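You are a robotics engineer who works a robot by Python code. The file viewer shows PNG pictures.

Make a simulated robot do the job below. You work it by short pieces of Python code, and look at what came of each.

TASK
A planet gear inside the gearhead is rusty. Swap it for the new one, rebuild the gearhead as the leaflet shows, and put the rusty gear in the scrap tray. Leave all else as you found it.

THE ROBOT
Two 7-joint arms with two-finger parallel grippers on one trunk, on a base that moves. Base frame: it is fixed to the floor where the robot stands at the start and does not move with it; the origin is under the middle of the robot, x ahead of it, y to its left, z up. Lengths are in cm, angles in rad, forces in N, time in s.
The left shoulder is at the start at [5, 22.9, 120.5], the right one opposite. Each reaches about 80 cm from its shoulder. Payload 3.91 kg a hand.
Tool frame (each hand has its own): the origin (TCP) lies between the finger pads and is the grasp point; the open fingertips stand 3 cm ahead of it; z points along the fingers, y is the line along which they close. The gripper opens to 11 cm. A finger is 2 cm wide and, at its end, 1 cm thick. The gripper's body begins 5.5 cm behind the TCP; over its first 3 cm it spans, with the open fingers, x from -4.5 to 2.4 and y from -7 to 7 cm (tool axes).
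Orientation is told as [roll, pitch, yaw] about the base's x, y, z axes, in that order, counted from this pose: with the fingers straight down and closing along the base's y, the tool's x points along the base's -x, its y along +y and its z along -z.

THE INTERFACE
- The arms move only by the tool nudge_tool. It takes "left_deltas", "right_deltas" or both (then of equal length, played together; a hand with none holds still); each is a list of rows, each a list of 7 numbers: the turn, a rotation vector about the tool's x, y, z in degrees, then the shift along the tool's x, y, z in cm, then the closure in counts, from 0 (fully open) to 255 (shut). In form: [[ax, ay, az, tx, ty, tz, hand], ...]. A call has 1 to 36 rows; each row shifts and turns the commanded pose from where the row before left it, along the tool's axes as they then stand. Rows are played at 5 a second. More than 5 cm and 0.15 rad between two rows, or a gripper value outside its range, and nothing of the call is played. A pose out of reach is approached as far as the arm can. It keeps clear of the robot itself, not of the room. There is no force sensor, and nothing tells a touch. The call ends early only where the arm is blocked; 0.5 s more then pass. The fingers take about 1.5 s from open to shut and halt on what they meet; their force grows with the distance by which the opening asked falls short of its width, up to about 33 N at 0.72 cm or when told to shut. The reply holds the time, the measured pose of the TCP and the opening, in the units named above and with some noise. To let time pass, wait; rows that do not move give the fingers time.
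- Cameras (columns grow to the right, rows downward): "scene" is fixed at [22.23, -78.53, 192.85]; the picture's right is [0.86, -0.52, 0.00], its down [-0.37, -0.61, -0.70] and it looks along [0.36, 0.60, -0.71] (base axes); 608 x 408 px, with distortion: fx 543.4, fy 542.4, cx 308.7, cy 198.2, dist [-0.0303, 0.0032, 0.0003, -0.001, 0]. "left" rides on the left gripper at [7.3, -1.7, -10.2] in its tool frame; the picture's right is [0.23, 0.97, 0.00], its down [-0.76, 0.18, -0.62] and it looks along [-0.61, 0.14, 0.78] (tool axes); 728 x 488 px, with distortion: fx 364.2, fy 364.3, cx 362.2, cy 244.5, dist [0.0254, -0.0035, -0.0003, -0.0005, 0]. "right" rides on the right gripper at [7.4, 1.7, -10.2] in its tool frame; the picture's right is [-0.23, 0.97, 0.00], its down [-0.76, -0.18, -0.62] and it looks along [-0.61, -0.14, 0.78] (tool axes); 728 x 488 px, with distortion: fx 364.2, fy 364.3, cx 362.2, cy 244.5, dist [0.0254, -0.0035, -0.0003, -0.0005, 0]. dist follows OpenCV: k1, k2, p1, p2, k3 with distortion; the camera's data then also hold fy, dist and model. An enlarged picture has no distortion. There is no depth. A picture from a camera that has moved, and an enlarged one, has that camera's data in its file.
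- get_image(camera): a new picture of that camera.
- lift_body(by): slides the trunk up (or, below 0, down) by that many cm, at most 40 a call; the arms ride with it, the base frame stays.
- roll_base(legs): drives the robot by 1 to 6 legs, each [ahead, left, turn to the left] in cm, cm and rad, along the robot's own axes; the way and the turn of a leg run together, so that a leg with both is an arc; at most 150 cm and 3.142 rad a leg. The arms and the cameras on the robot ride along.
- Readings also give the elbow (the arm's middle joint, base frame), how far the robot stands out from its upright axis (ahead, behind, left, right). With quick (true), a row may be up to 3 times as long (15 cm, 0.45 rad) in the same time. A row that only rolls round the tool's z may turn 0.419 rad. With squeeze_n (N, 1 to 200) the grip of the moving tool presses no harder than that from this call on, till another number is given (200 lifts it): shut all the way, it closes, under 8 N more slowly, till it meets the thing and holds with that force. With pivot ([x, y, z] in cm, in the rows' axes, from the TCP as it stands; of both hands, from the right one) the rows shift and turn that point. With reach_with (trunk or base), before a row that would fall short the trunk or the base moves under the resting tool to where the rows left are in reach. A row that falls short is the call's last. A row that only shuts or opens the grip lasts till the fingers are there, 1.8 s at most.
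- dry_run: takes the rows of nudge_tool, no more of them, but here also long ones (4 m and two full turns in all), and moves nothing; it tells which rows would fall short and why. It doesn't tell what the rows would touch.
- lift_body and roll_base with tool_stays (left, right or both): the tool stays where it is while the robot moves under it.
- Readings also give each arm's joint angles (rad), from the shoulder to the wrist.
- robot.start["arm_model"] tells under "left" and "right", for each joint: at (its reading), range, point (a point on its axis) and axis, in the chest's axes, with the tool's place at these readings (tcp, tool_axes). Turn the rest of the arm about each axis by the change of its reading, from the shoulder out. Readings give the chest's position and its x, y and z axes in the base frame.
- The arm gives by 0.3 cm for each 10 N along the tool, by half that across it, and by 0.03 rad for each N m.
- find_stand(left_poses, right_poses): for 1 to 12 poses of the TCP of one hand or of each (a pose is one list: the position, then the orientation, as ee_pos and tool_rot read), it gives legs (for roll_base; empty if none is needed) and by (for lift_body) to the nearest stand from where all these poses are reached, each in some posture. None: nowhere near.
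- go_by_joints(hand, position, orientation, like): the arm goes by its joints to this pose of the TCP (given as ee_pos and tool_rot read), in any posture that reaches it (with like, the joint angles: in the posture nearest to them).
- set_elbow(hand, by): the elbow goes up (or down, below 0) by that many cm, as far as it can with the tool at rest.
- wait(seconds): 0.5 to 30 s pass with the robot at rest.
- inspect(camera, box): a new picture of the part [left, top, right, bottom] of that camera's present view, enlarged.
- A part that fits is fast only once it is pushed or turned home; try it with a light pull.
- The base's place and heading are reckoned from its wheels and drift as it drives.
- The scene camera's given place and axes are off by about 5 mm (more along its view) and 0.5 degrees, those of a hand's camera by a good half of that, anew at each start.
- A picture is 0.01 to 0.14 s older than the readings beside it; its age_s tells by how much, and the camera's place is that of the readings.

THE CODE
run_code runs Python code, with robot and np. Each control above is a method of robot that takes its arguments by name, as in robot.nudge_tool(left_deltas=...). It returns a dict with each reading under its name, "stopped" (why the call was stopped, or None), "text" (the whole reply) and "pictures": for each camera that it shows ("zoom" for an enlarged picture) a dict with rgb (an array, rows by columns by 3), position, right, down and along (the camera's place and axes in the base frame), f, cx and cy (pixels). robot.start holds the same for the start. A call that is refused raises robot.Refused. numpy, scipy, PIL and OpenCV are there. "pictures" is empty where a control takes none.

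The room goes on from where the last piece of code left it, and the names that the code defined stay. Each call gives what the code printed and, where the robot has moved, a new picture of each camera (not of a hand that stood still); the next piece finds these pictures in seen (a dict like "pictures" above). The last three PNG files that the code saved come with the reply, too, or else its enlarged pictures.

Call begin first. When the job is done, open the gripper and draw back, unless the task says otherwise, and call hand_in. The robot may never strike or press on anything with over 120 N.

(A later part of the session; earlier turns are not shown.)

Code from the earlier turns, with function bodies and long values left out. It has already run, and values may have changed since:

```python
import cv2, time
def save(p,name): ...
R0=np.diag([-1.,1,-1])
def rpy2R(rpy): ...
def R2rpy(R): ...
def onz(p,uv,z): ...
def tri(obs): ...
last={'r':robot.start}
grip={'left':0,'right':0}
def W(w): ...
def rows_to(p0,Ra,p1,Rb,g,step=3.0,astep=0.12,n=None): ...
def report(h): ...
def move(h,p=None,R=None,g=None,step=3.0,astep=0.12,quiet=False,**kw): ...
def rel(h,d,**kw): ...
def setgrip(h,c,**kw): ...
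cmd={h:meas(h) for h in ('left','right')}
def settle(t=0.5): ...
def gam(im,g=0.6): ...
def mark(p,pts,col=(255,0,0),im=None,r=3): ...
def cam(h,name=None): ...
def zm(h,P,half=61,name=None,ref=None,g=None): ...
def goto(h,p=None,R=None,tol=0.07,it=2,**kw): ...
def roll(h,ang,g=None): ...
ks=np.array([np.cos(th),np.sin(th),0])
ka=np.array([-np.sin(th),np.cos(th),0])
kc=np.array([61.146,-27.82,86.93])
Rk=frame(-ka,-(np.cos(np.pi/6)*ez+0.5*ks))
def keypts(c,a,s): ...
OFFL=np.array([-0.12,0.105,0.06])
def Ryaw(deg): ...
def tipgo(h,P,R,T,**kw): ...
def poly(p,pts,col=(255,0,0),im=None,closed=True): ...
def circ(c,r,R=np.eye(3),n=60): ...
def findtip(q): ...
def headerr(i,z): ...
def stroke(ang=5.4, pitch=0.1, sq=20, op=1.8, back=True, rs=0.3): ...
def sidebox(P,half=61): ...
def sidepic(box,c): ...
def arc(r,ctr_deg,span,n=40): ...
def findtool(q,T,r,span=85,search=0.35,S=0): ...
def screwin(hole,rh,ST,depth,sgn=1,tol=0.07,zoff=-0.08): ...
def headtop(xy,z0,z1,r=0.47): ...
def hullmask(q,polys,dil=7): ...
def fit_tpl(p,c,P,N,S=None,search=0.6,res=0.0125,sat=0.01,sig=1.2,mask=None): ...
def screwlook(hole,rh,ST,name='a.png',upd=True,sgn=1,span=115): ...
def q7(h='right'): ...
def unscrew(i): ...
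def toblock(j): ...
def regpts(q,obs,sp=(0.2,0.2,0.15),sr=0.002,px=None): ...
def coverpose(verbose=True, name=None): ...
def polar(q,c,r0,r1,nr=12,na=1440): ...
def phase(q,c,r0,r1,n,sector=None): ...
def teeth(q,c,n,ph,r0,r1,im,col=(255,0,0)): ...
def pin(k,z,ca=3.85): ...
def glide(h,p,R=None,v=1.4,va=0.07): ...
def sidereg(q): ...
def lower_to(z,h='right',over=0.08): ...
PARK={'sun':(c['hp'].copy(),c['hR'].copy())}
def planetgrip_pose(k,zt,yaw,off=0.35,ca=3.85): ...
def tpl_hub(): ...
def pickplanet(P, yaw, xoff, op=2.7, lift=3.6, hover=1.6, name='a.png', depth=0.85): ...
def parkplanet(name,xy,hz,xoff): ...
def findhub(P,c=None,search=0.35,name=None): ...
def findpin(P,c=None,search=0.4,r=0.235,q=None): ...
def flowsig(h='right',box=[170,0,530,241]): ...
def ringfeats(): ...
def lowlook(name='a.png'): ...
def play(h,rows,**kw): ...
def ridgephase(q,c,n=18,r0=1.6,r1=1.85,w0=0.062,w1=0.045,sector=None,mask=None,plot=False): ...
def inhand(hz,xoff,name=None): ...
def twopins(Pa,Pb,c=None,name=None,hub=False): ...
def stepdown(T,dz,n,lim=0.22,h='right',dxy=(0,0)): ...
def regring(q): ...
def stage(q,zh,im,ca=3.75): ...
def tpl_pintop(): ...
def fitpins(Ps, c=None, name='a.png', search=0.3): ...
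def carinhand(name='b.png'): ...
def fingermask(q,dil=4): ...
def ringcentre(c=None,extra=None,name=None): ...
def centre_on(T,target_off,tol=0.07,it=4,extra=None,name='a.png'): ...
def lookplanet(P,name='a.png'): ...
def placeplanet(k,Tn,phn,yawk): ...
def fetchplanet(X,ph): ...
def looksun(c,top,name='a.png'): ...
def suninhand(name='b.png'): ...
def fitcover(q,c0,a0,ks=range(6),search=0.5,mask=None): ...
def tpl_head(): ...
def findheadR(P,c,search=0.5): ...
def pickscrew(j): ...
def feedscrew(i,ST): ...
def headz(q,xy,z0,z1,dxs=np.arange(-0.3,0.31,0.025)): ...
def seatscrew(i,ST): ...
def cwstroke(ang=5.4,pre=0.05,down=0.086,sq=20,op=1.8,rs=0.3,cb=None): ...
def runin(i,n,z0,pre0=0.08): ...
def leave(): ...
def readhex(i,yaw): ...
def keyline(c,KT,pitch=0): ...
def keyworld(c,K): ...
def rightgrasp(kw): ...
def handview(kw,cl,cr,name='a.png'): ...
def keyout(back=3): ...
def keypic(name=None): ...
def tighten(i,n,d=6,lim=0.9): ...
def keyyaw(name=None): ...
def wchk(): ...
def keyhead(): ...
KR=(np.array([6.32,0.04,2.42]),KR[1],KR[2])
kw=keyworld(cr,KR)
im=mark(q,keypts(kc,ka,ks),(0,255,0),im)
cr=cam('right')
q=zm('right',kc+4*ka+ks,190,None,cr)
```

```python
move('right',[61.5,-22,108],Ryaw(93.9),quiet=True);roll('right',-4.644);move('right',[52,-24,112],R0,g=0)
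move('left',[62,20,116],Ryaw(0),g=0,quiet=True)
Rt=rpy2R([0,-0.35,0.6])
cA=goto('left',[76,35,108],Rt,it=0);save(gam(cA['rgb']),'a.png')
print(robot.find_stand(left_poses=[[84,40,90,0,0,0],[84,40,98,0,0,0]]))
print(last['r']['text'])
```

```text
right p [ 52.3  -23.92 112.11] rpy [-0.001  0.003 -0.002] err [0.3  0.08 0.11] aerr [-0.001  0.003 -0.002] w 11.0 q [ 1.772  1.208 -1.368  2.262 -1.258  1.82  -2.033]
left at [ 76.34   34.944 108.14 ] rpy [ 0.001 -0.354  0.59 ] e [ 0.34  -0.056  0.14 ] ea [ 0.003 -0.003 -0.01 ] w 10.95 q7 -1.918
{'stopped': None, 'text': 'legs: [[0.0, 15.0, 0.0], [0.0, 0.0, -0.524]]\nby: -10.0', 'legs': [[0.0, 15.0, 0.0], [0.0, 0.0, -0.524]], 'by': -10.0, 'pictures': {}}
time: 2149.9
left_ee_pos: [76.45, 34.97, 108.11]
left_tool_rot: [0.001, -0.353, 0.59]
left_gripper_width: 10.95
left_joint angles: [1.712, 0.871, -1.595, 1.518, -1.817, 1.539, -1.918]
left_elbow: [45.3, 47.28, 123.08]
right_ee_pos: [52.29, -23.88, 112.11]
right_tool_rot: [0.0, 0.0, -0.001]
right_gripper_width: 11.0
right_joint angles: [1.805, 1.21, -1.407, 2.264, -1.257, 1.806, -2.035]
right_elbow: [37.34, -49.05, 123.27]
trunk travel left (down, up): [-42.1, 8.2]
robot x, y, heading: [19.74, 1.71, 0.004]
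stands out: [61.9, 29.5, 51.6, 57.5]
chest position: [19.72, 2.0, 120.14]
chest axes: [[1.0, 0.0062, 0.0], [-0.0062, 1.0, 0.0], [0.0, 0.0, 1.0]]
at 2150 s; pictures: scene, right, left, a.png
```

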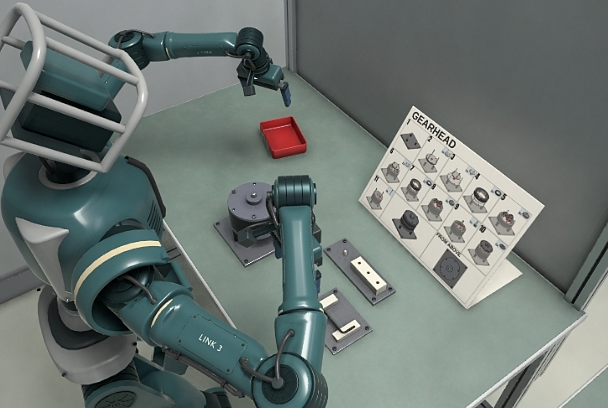

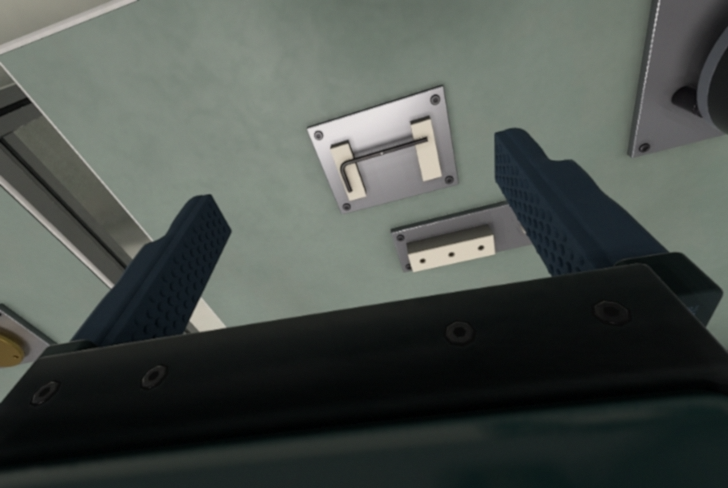

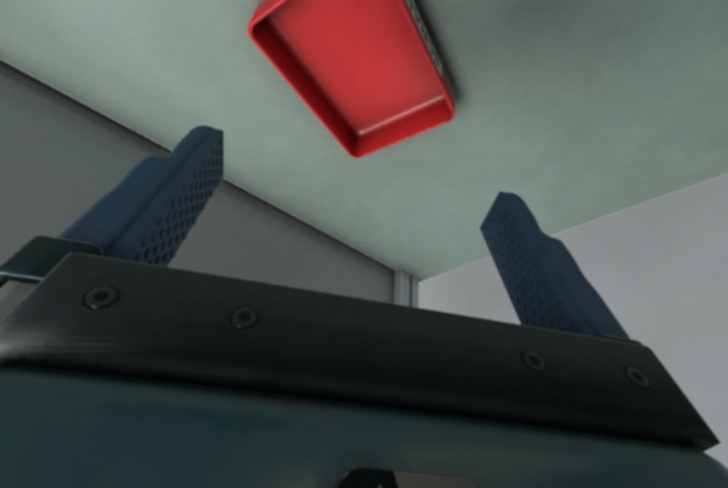

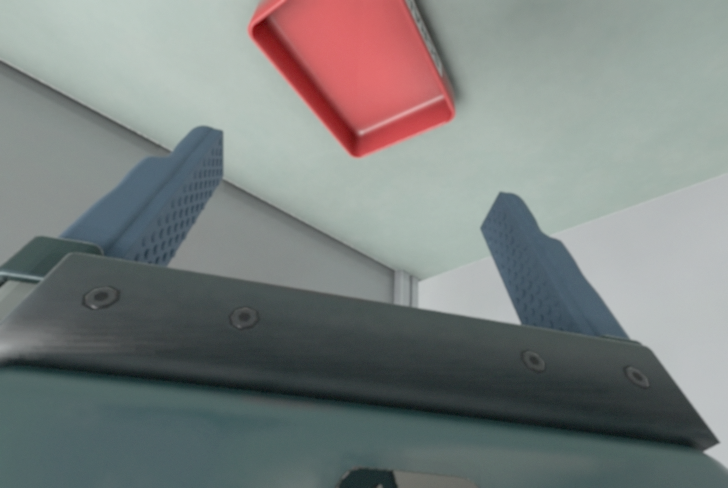

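```python
cB=goto('left',[68,30,110],rpy2R([0,-0.35,0.4]),it=0);save(gam(cB['rgb']),'a.png')
```

```text
left at [ 68.259  29.867 110.041] rpy [ 0.002 -0.354  0.396] e [ 0.259 -0.133  0.041] ea [ 0.003 -0.003 -0.003] w 10.95 q7 -1.847
at 2153 s; pictures: scene, left, a.png
```

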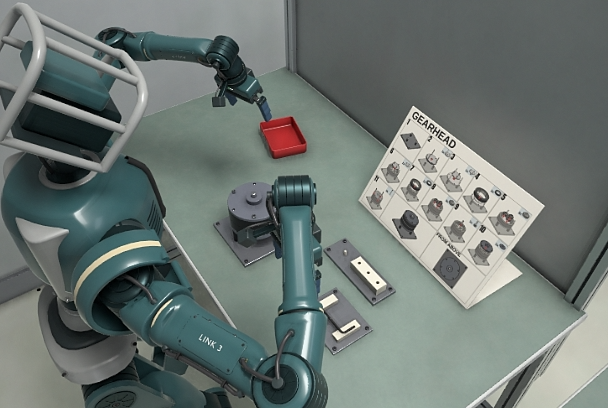

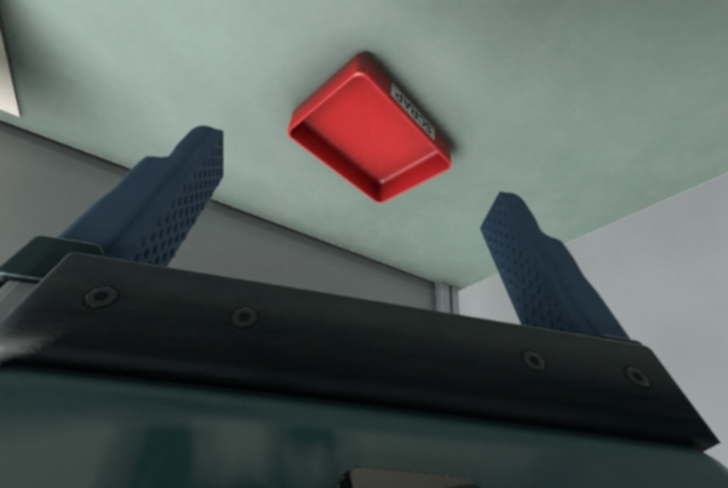

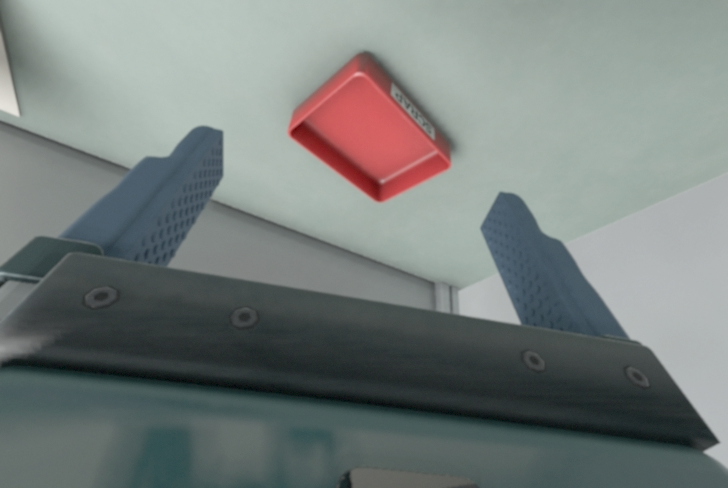

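```python
for a,b in [((249,29),(289,132)),((356,157),(380,202)),((454,118),(451,166))]:
    print(tri([(cA,a),(cB,b)]))
print([onz(cB,uv,88.0) for uv in [(289,132),(380,202),(451,166),(359,70)]])
print('floor corner',tri([(cA,(360,134)),(cB,(381,182))]))
def dry(h,poses):
    p,R=cmd[h];rows=[]
    for p2,R2 in poses:
        rows+=rows_to(p,R,np.array(p2,float),R2,grip[h],1000,10);p,R=np.array(p2,float),R2
    return robot.dry_run(**{h+'_deltas':[[float(x) for x in w[:6]]+[int(w[6])] for w in rows]})['text']
for pitch in (0,-0.2,-0.35):
    R=rpy2R([0,pitch,0.27]);print(pitch,dry('left',[([81,38,100],R),([81,38,89.7],R)]))
```

```text
(array([87.094, 31.411, 87.46 ]), [0.06, 0.06])
(array([89.967, 45.864, 87.535]), [0.007, 0.007])
(array([79.64 , 47.92 , 87.631]), [0.059, 0.059])
[array([86.562, 31.332, 88.   ]), array([89.487, 45.516, 88.   ]), array([79.379, 47.55 , 88.   ]), array([76.434, 33.119, 88.   ])]
floor corner (array([89.346, 45.434, 84.837]), [0.069, 0.069])
0 every row is in reach
-0.2 every row is in reach
-0.35 every row is in reach
at 2153 s; pictures: scene
```

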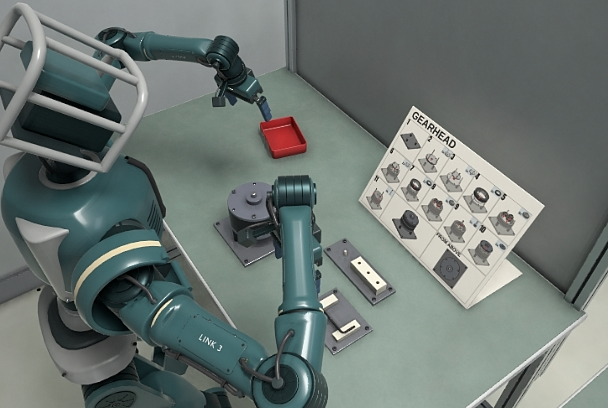

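```python
print([np.round(j['range'],2) for j in robot.start['arm_model']['left']['joints']] if 'joints' in robot.start['arm_model']['left'] else robot.start['arm_model']['left'].keys())
PR=PARK['rust']+OFFL;print(PR)
move('left',[62,27,110],Ryaw(20),g=W(2.7),quiet=True)
roll('left',-np.radians(245));report('left')
Rr=Ryaw(265);TH=np.array([-0.3,0,2.15])
print(dry('left',[(PR+[0,0,10]-Rr@TH,Rr),(PR-Rr@TH,Rr),(PR+[0,0,8]-Rr@TH,Rr),([82,38.5,95],Rr),([82,38.5,89.5],Rr)]))
c=tipgo('left',PR+[0,0,11],Rr,TH,it=0)
q=zm('left',PR,75,None,c);X,s=fit_tpl(q,PR,*tpl_hub(),search=0.5,res=0.01,sig=1.5,sat=0.005);print(X-PR,s)
im=gam(q['rgb'],0.7);poly(q,circ(X,0.46),im=im);poly(q,circ(X,0.8),im=im);save(im,'a.png')
```

```text
dict_keys(['at', 'range', 'point', 'axis', 'slides', 'tcp', 'tool_axes'])
[59.937 21.883 87.202]
left p [ 62.15  26.93 109.98] rpy [ 0.002  0.004 -1.664] err [ 0.15 -0.07 -0.02] aerr [ 0.004 -0.002 -0.006] w 2.67 q [ 1.904  0.97  -1.693  1.904 -1.347  1.656  2.403]
every row is in reach
left at [ 60.148  22.084 100.517] rpy [ 0.002  0.006 -1.664] e [ 0.185 -0.098  0.164] ea [ 0.006 -0.003 -0.006] w 2.67 q7 2.597
[ 0.09  -0.041  0.   ] 0.7206566333770752
at 2159 s; pictures: scene, left, a.png
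```

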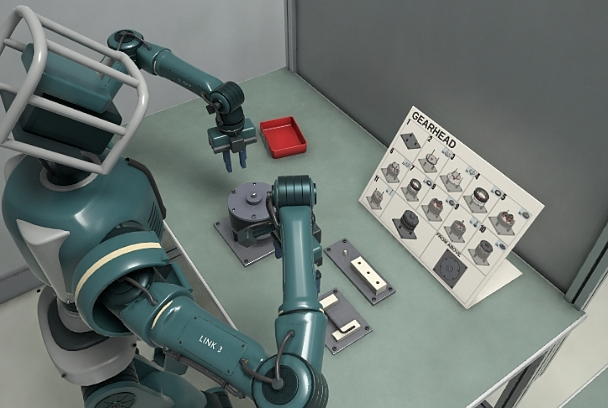

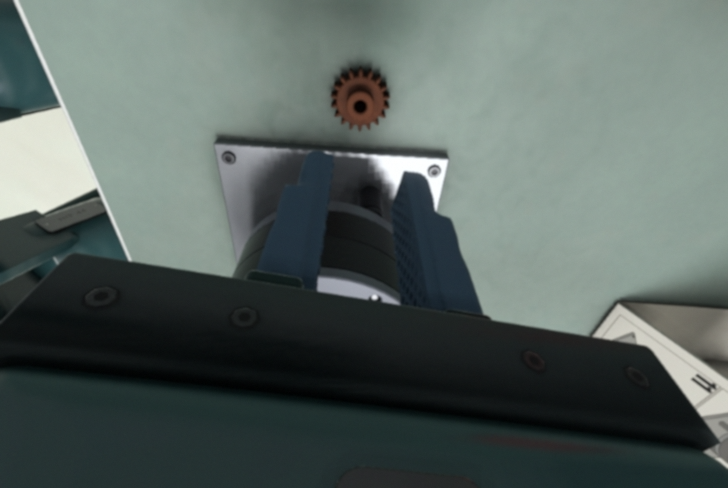

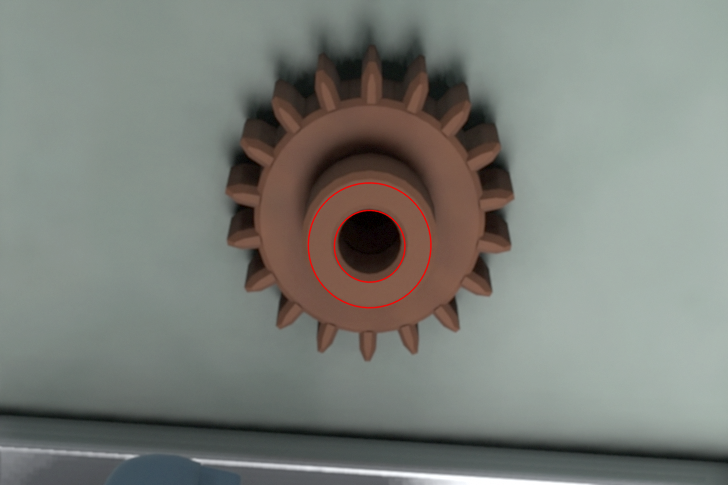

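```python
PR=np.r_[X[:2],87.12];TH=np.array([-0.15,0,2.2])
tipgo('left',PR+[0,0,4],Rr,TH,it=0,step=1.0)
c=tipgo('left',PR+[0,0,1.6],Rr,TH,it=1,step=0.6)
q=zm('left',PR,75,None,c);X,s=fit_tpl(q,PR,*tpl_hub(),search=0.4,res=0.01,sig=1.5,sat=0.005);e=c['hp']+c['hR']@TH-X;print(X-PR,s,e)
im=gam(q['rgb'],0.7);poly(q,circ(X,0.46),im=im);poly(q,circ(X,0.8),im=im);save(im,'a.png')
r=robot.inspect(camera='scene',box=[190,130,310,230]);save(r['pictures']['zoom']['rgb'],'b.png')
```

```text
left at [60.188 21.954 93.339] rpy [ 0.002  0.004 -1.665] e [ 0.148 -0.037  0.019] ea [ 0.004 -0.002 -0.007] w 2.67 q7 2.615
left at [60.074 21.933 90.923] rpy [-0.002 -0.003 -1.655] e [ 0.033 -0.058  0.003] ea [-0.003  0.002  0.004] w 2.67 q7 2.627
[-0.013  0.028  0.   ] 0.6065419316291809 [ 0.042 -0.093  1.603]
at 2165 s; pictures: scene, left, a.png, b.png
```

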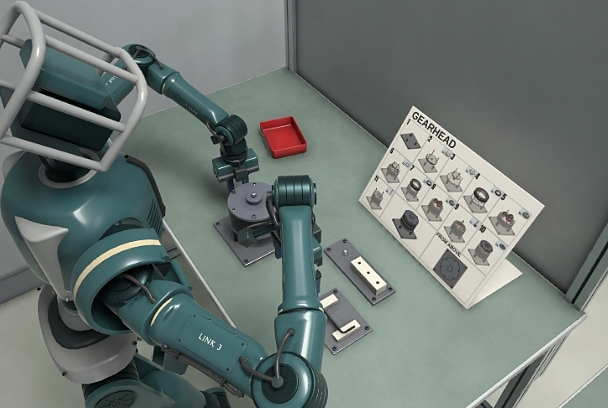

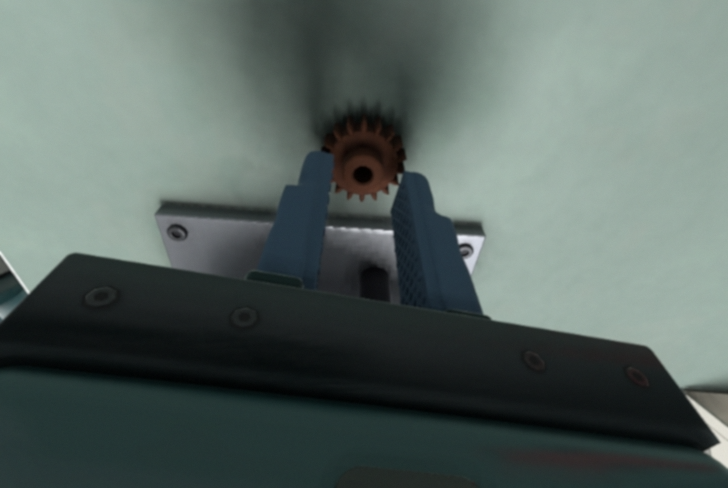

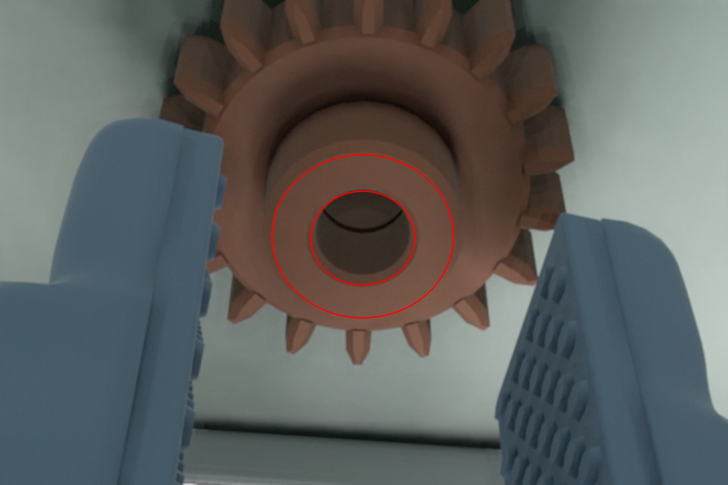

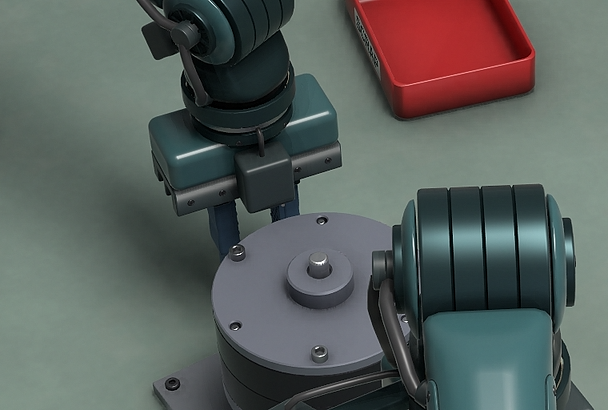

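```python
rel('left',[-0.5*e[0],-0.5*e[1]+0.03,-e[2]],step=0.3,quiet=True);settle()
setgrip('left',255);settle();c=cam('left');print('gripped at',c['hp'],c['hp'][2]-PR[2]);zg=c['hp'][2]
w=last['r']['left_gripper_width'];assert 1.55<w<1.95
rel('left',[0,0.4,1.6],step=0.2,quiet=True);settle();print(last['r']['left_gripper_width'])
c=cam('left');q=zm('left',c['hp']+c['hR']@TH,75,None,c);save(gam(q['rgb']),'a.png')
```

```text
left width 1.62
gripped at [60.082 22.051 89.319] 2.1988777669846513
1.62
at 2171 s; pictures: scene, left, a.png
```

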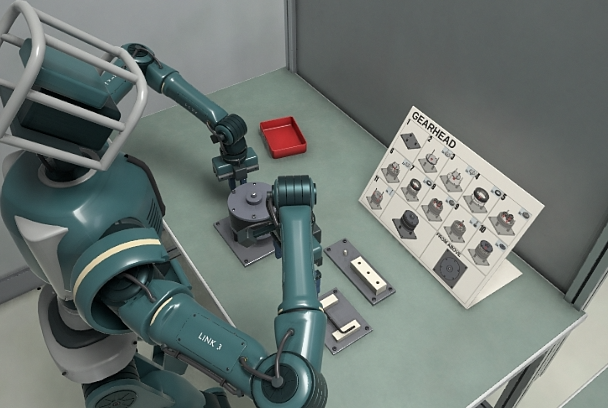

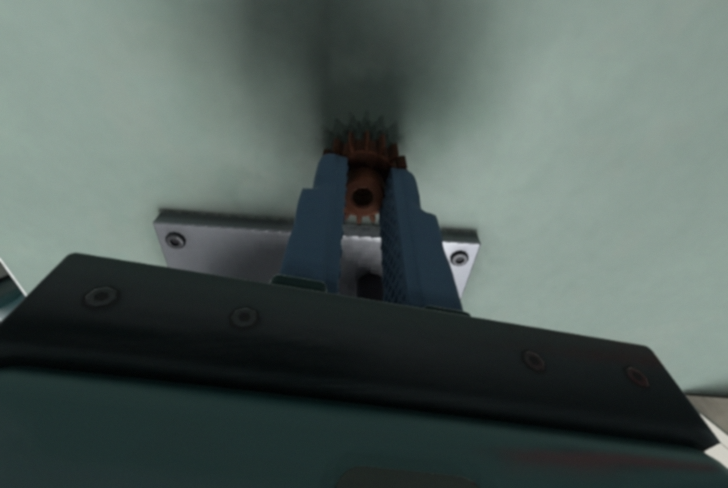

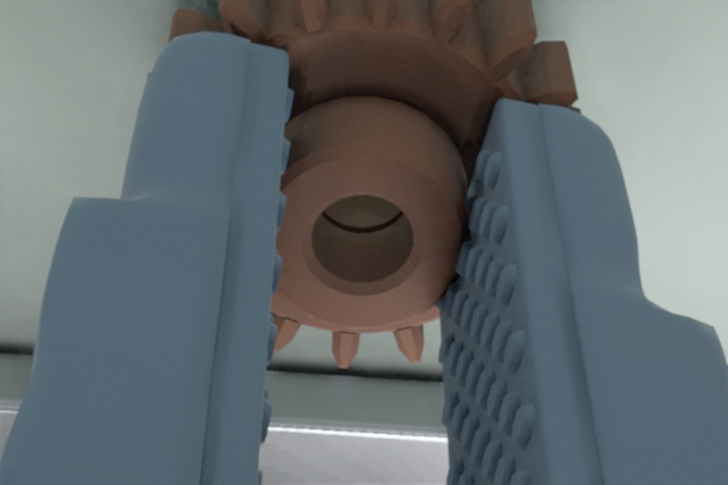

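```python
glide('left',[62,28,91.5],v=0.9)
glide('left',[69,32,94],v=1.1)
glide('left',[82.3,38.8,94],v=1.1)
settle();c=cam('left');print(c['hp'],R2rpy(c['hR']),last['r']['left_gripper_width'],last['r']['left_joint angles'])
r=robot.inspect(camera='scene',box=[240,90,330,170]);save(r['pictures']['zoom']['rgb'],'b.png')
```

```text
[82.303 38.75  93.936] [-0.002 -0.003 -1.656] 1.62 [1.489, 0.482, -1.759, 0.531, -1.408, 1.396, 1.52]
at 2181 s; pictures: scene, left, b.png
```

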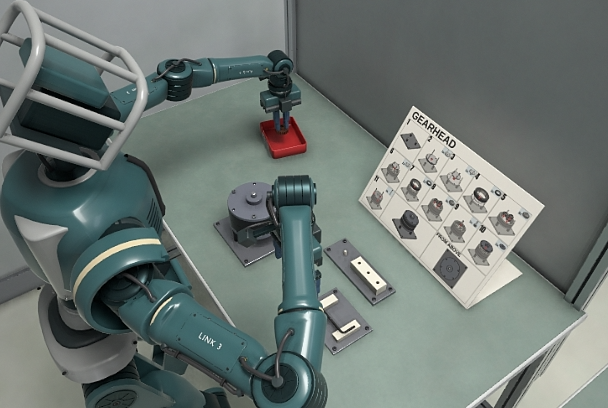

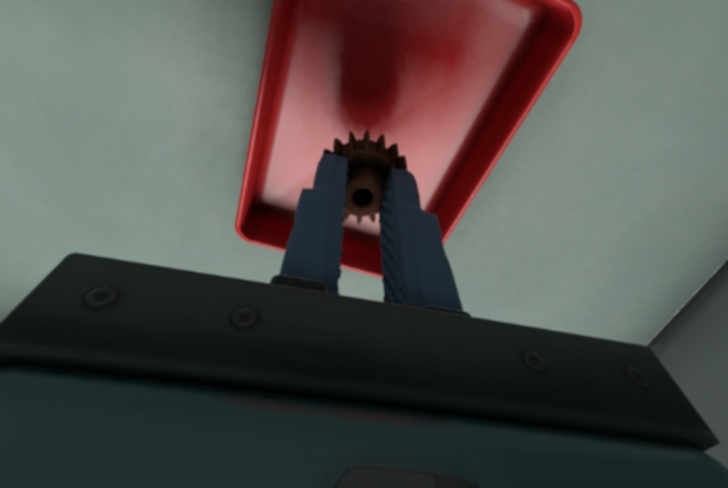

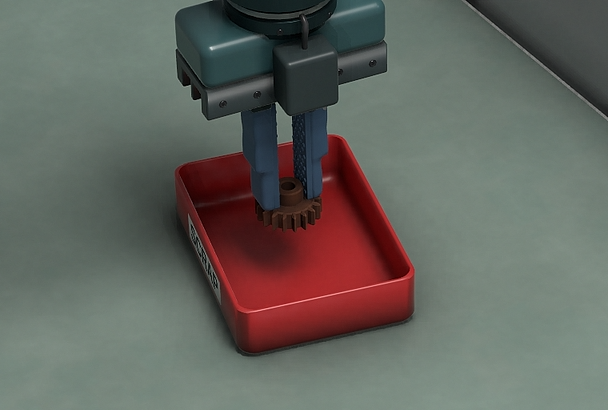

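```python
glide('left',[82.0,38.6,90.2],v=0.6);settle();c=cam('left');print(c['hp'],R2rpy(c['hR']),last['r']['left_joint angles'])
for k in range(4):
    rel('left',[0,0,-0.16],step=0.08,quiet=True);settle(0.6);c=cam('left');d=c['hp'][2]-cmd['left'][0][2];print(round(cmd['left'][0][2],2),c['hp'],round(d,2),last['r']['left_gripper_width'])
r=robot.inspect(camera='scene',box=[255,110,315,165]);save(r['pictures']['zoom']['rgb'],'b.png')
q=zm('left',c['hp']+c['hR']@np.array([0.8,0,3.5]),90,None,c);save(gam(q['rgb']),'a.png')
```

```text
[82.177 38.51  90.106] [-0.002 -0.003 -1.656] [1.415, 0.438, -1.752, 0.449, -1.405, 1.339, 1.484]
90.04 [82.135 38.492 90.   ] -0.04 1.62
89.88 [82.235 38.4   89.821] -0.06 1.62
89.72 [82.236 38.407 89.589] -0.13 1.62
89.56 [82.123 38.393 89.591] 0.03 1.62
at 2189 s; pictures: scene, left, b.png, a.png
```

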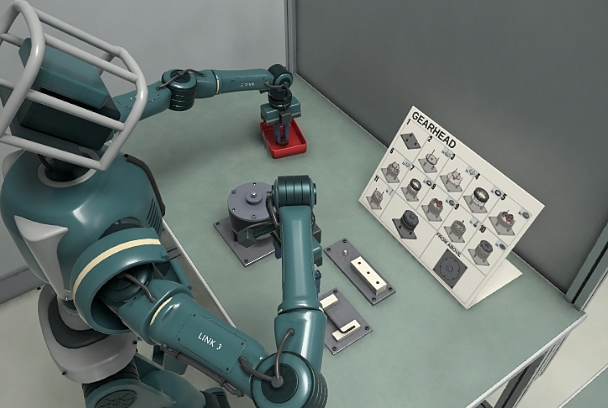

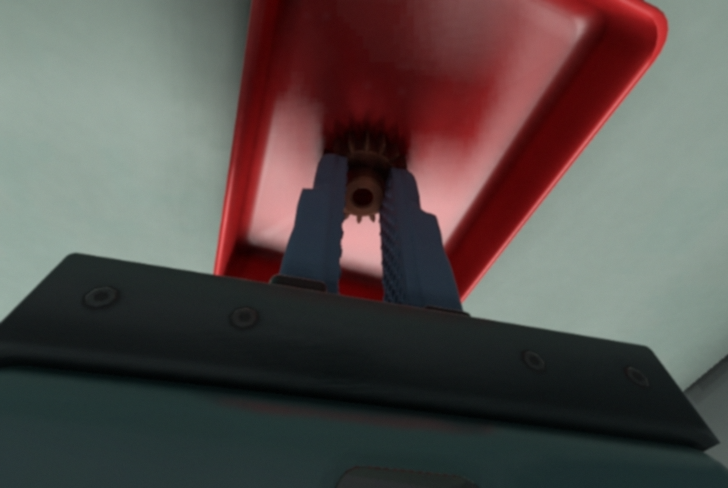

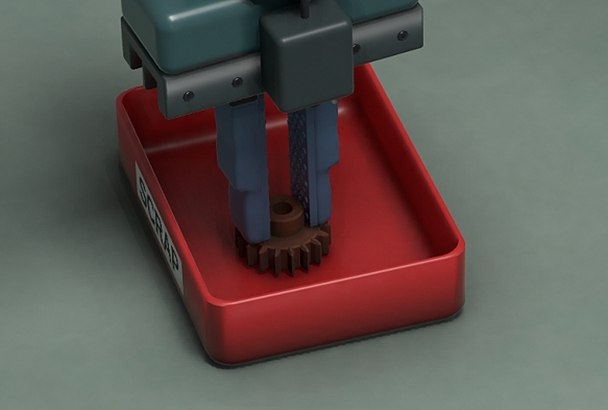

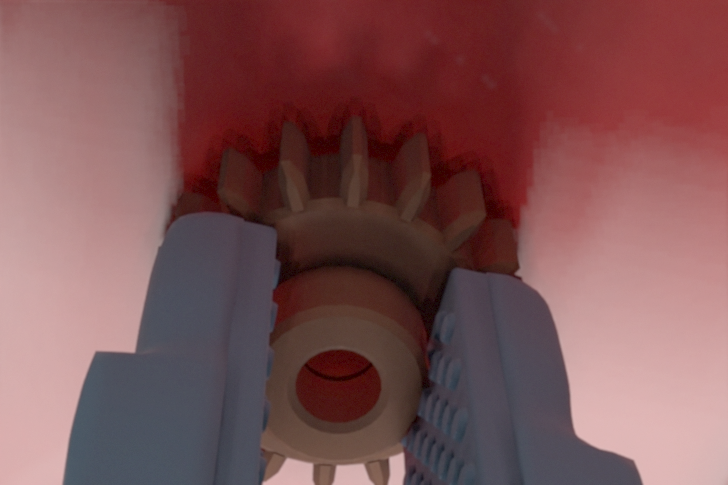

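```python
setgrip('left',W(2.8));settle(0.6)
rel('left',[0,0,2],step=0.4,quiet=True);rel('left',[-2,-1,9],step=1.5,quiet=True);settle()
c=cam('left');q=zm('left',np.array([83,39.5,86]),150,None,c);save(gam(q['rgb']),'a.png')
move('left',[62,30,112],Rr,g=0,quiet=True)
roll('left',np.radians(265));move('left',[50,30,114],R0);move('right',[48,-27,114],R0)
```

```text
left width 2.8
left p [ 50.02  29.85 113.95] rpy [-0.004 -0.006  0.004] err [ 0.02 -0.15 -0.05] aerr [-0.004 -0.006  0.004] w 11.02 q [ 1.901  1.279 -1.429  2.293 -1.189  1.838 -2.07 ]
right p [ 48.15 -27.09 114.08] rpy [ 0.002 -0.004  0.001] err [ 0.15 -0.09  0.08] aerr [ 0.002 -0.004  0.001] w 11.0 q [ 1.857  1.375 -1.342  2.351 -1.161  1.88  -2.087]
at 2202 s; pictures: scene, right, left, a.png
```

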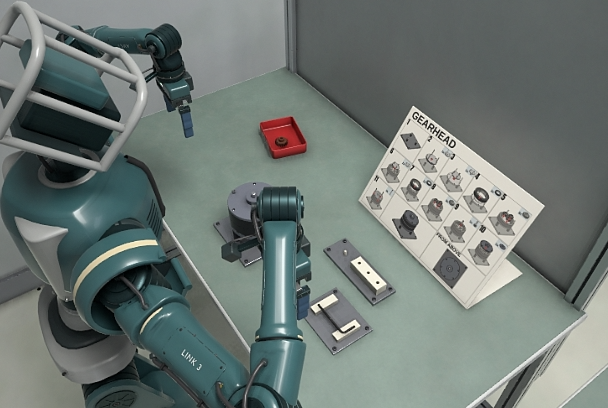

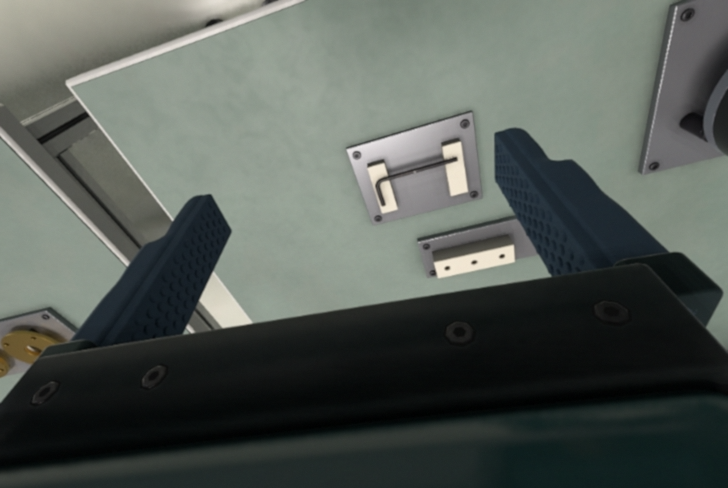

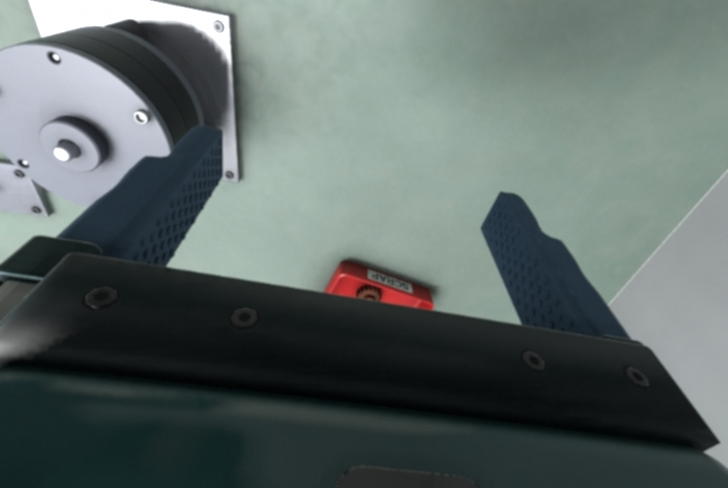

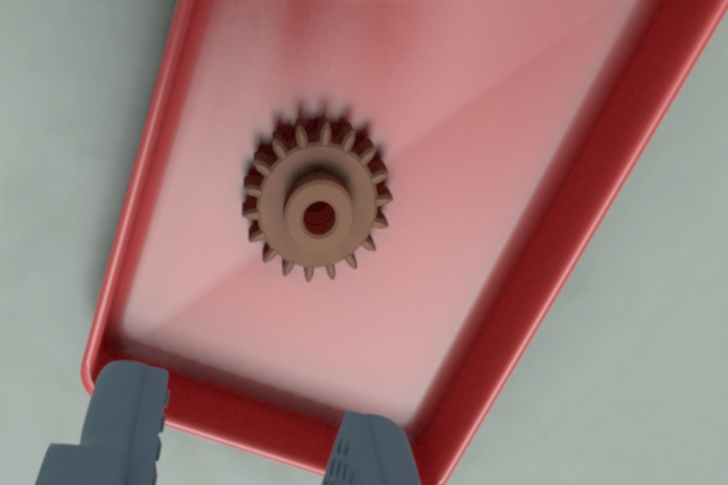

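```python
move('right',[50,-36,104],R0,quiet=True);robot.wait(seconds=2)
now=robot.get_image(camera='scene')['pictures']['scene']['rgb'];st=robot.start['pictures']['scene']['rgb']
save(cv2.resize(np.vstack([st[90:380,190:600],now[90:380,190:600]]),None,fx=2,fy=2,interpolation=cv2.INTER_CUBIC),'a.png')
r=robot.inspect(camera='scene',box=[205,110,325,270]);save(cv2.resize(r['pictures']['zoom']['rgb'],None,fx=1.8,fy=1.8,interpolation=cv2.INTER_CUBIC),'b.png')
```

```text
at 2205 s; pictures: scene, right, a.png, b.png
```

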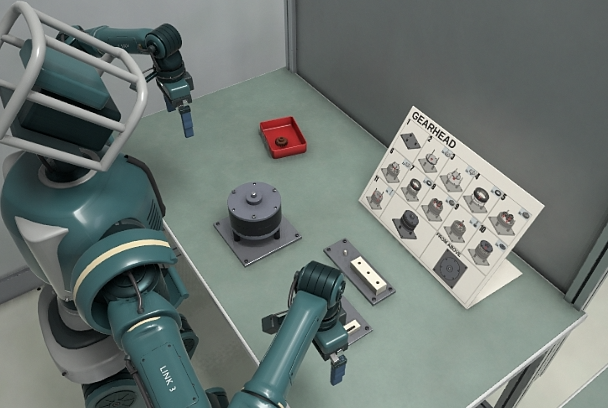

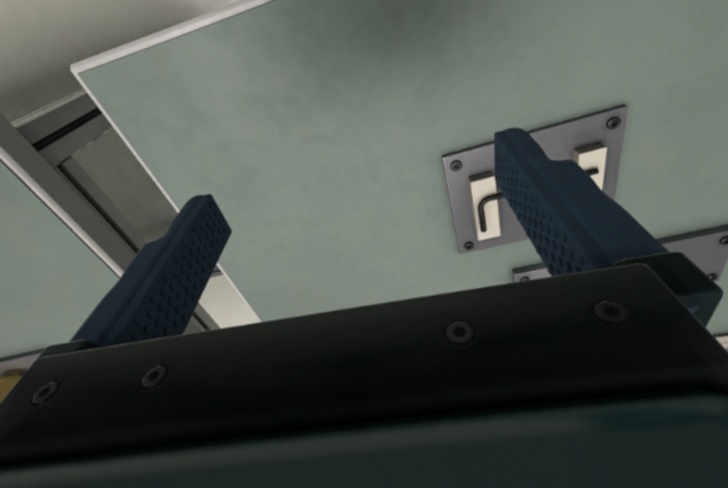

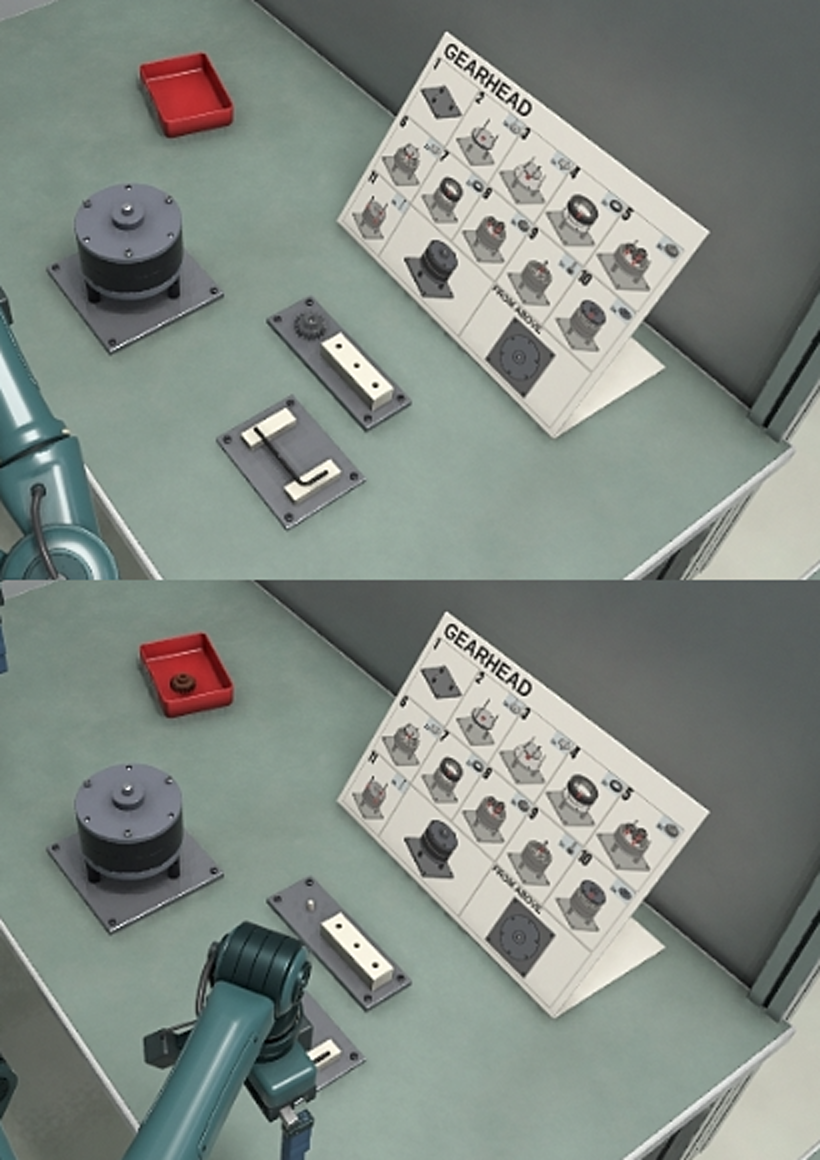

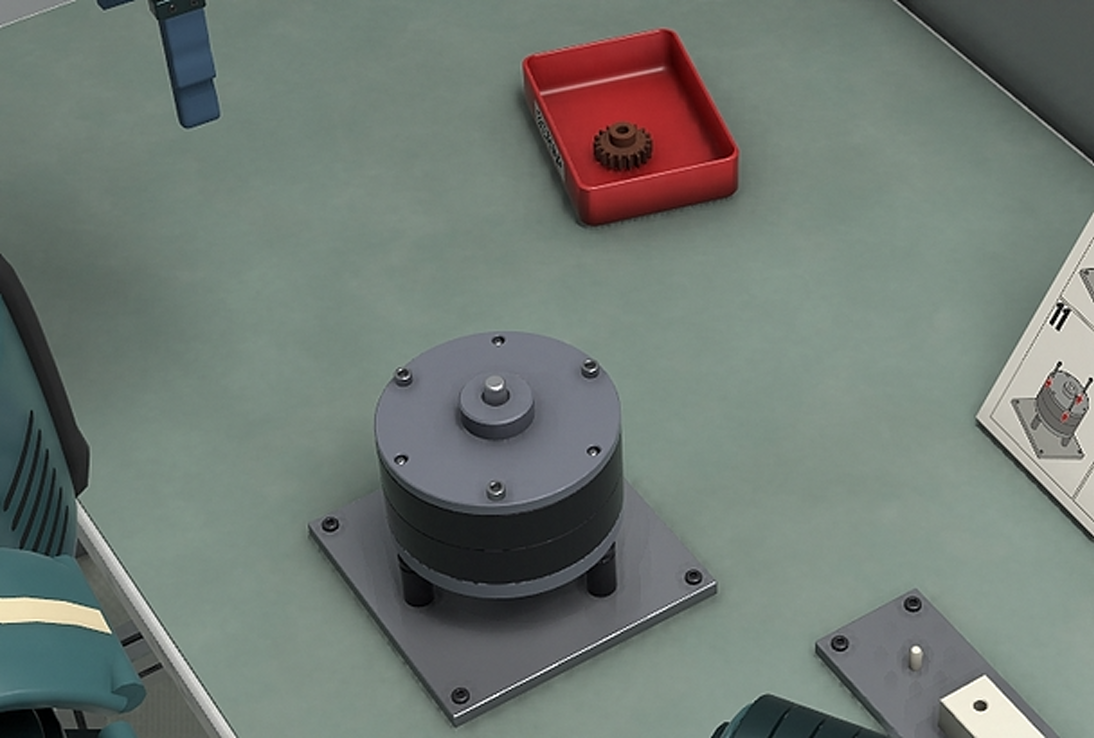

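Request:
hand_in()

```text
Handed in.
```

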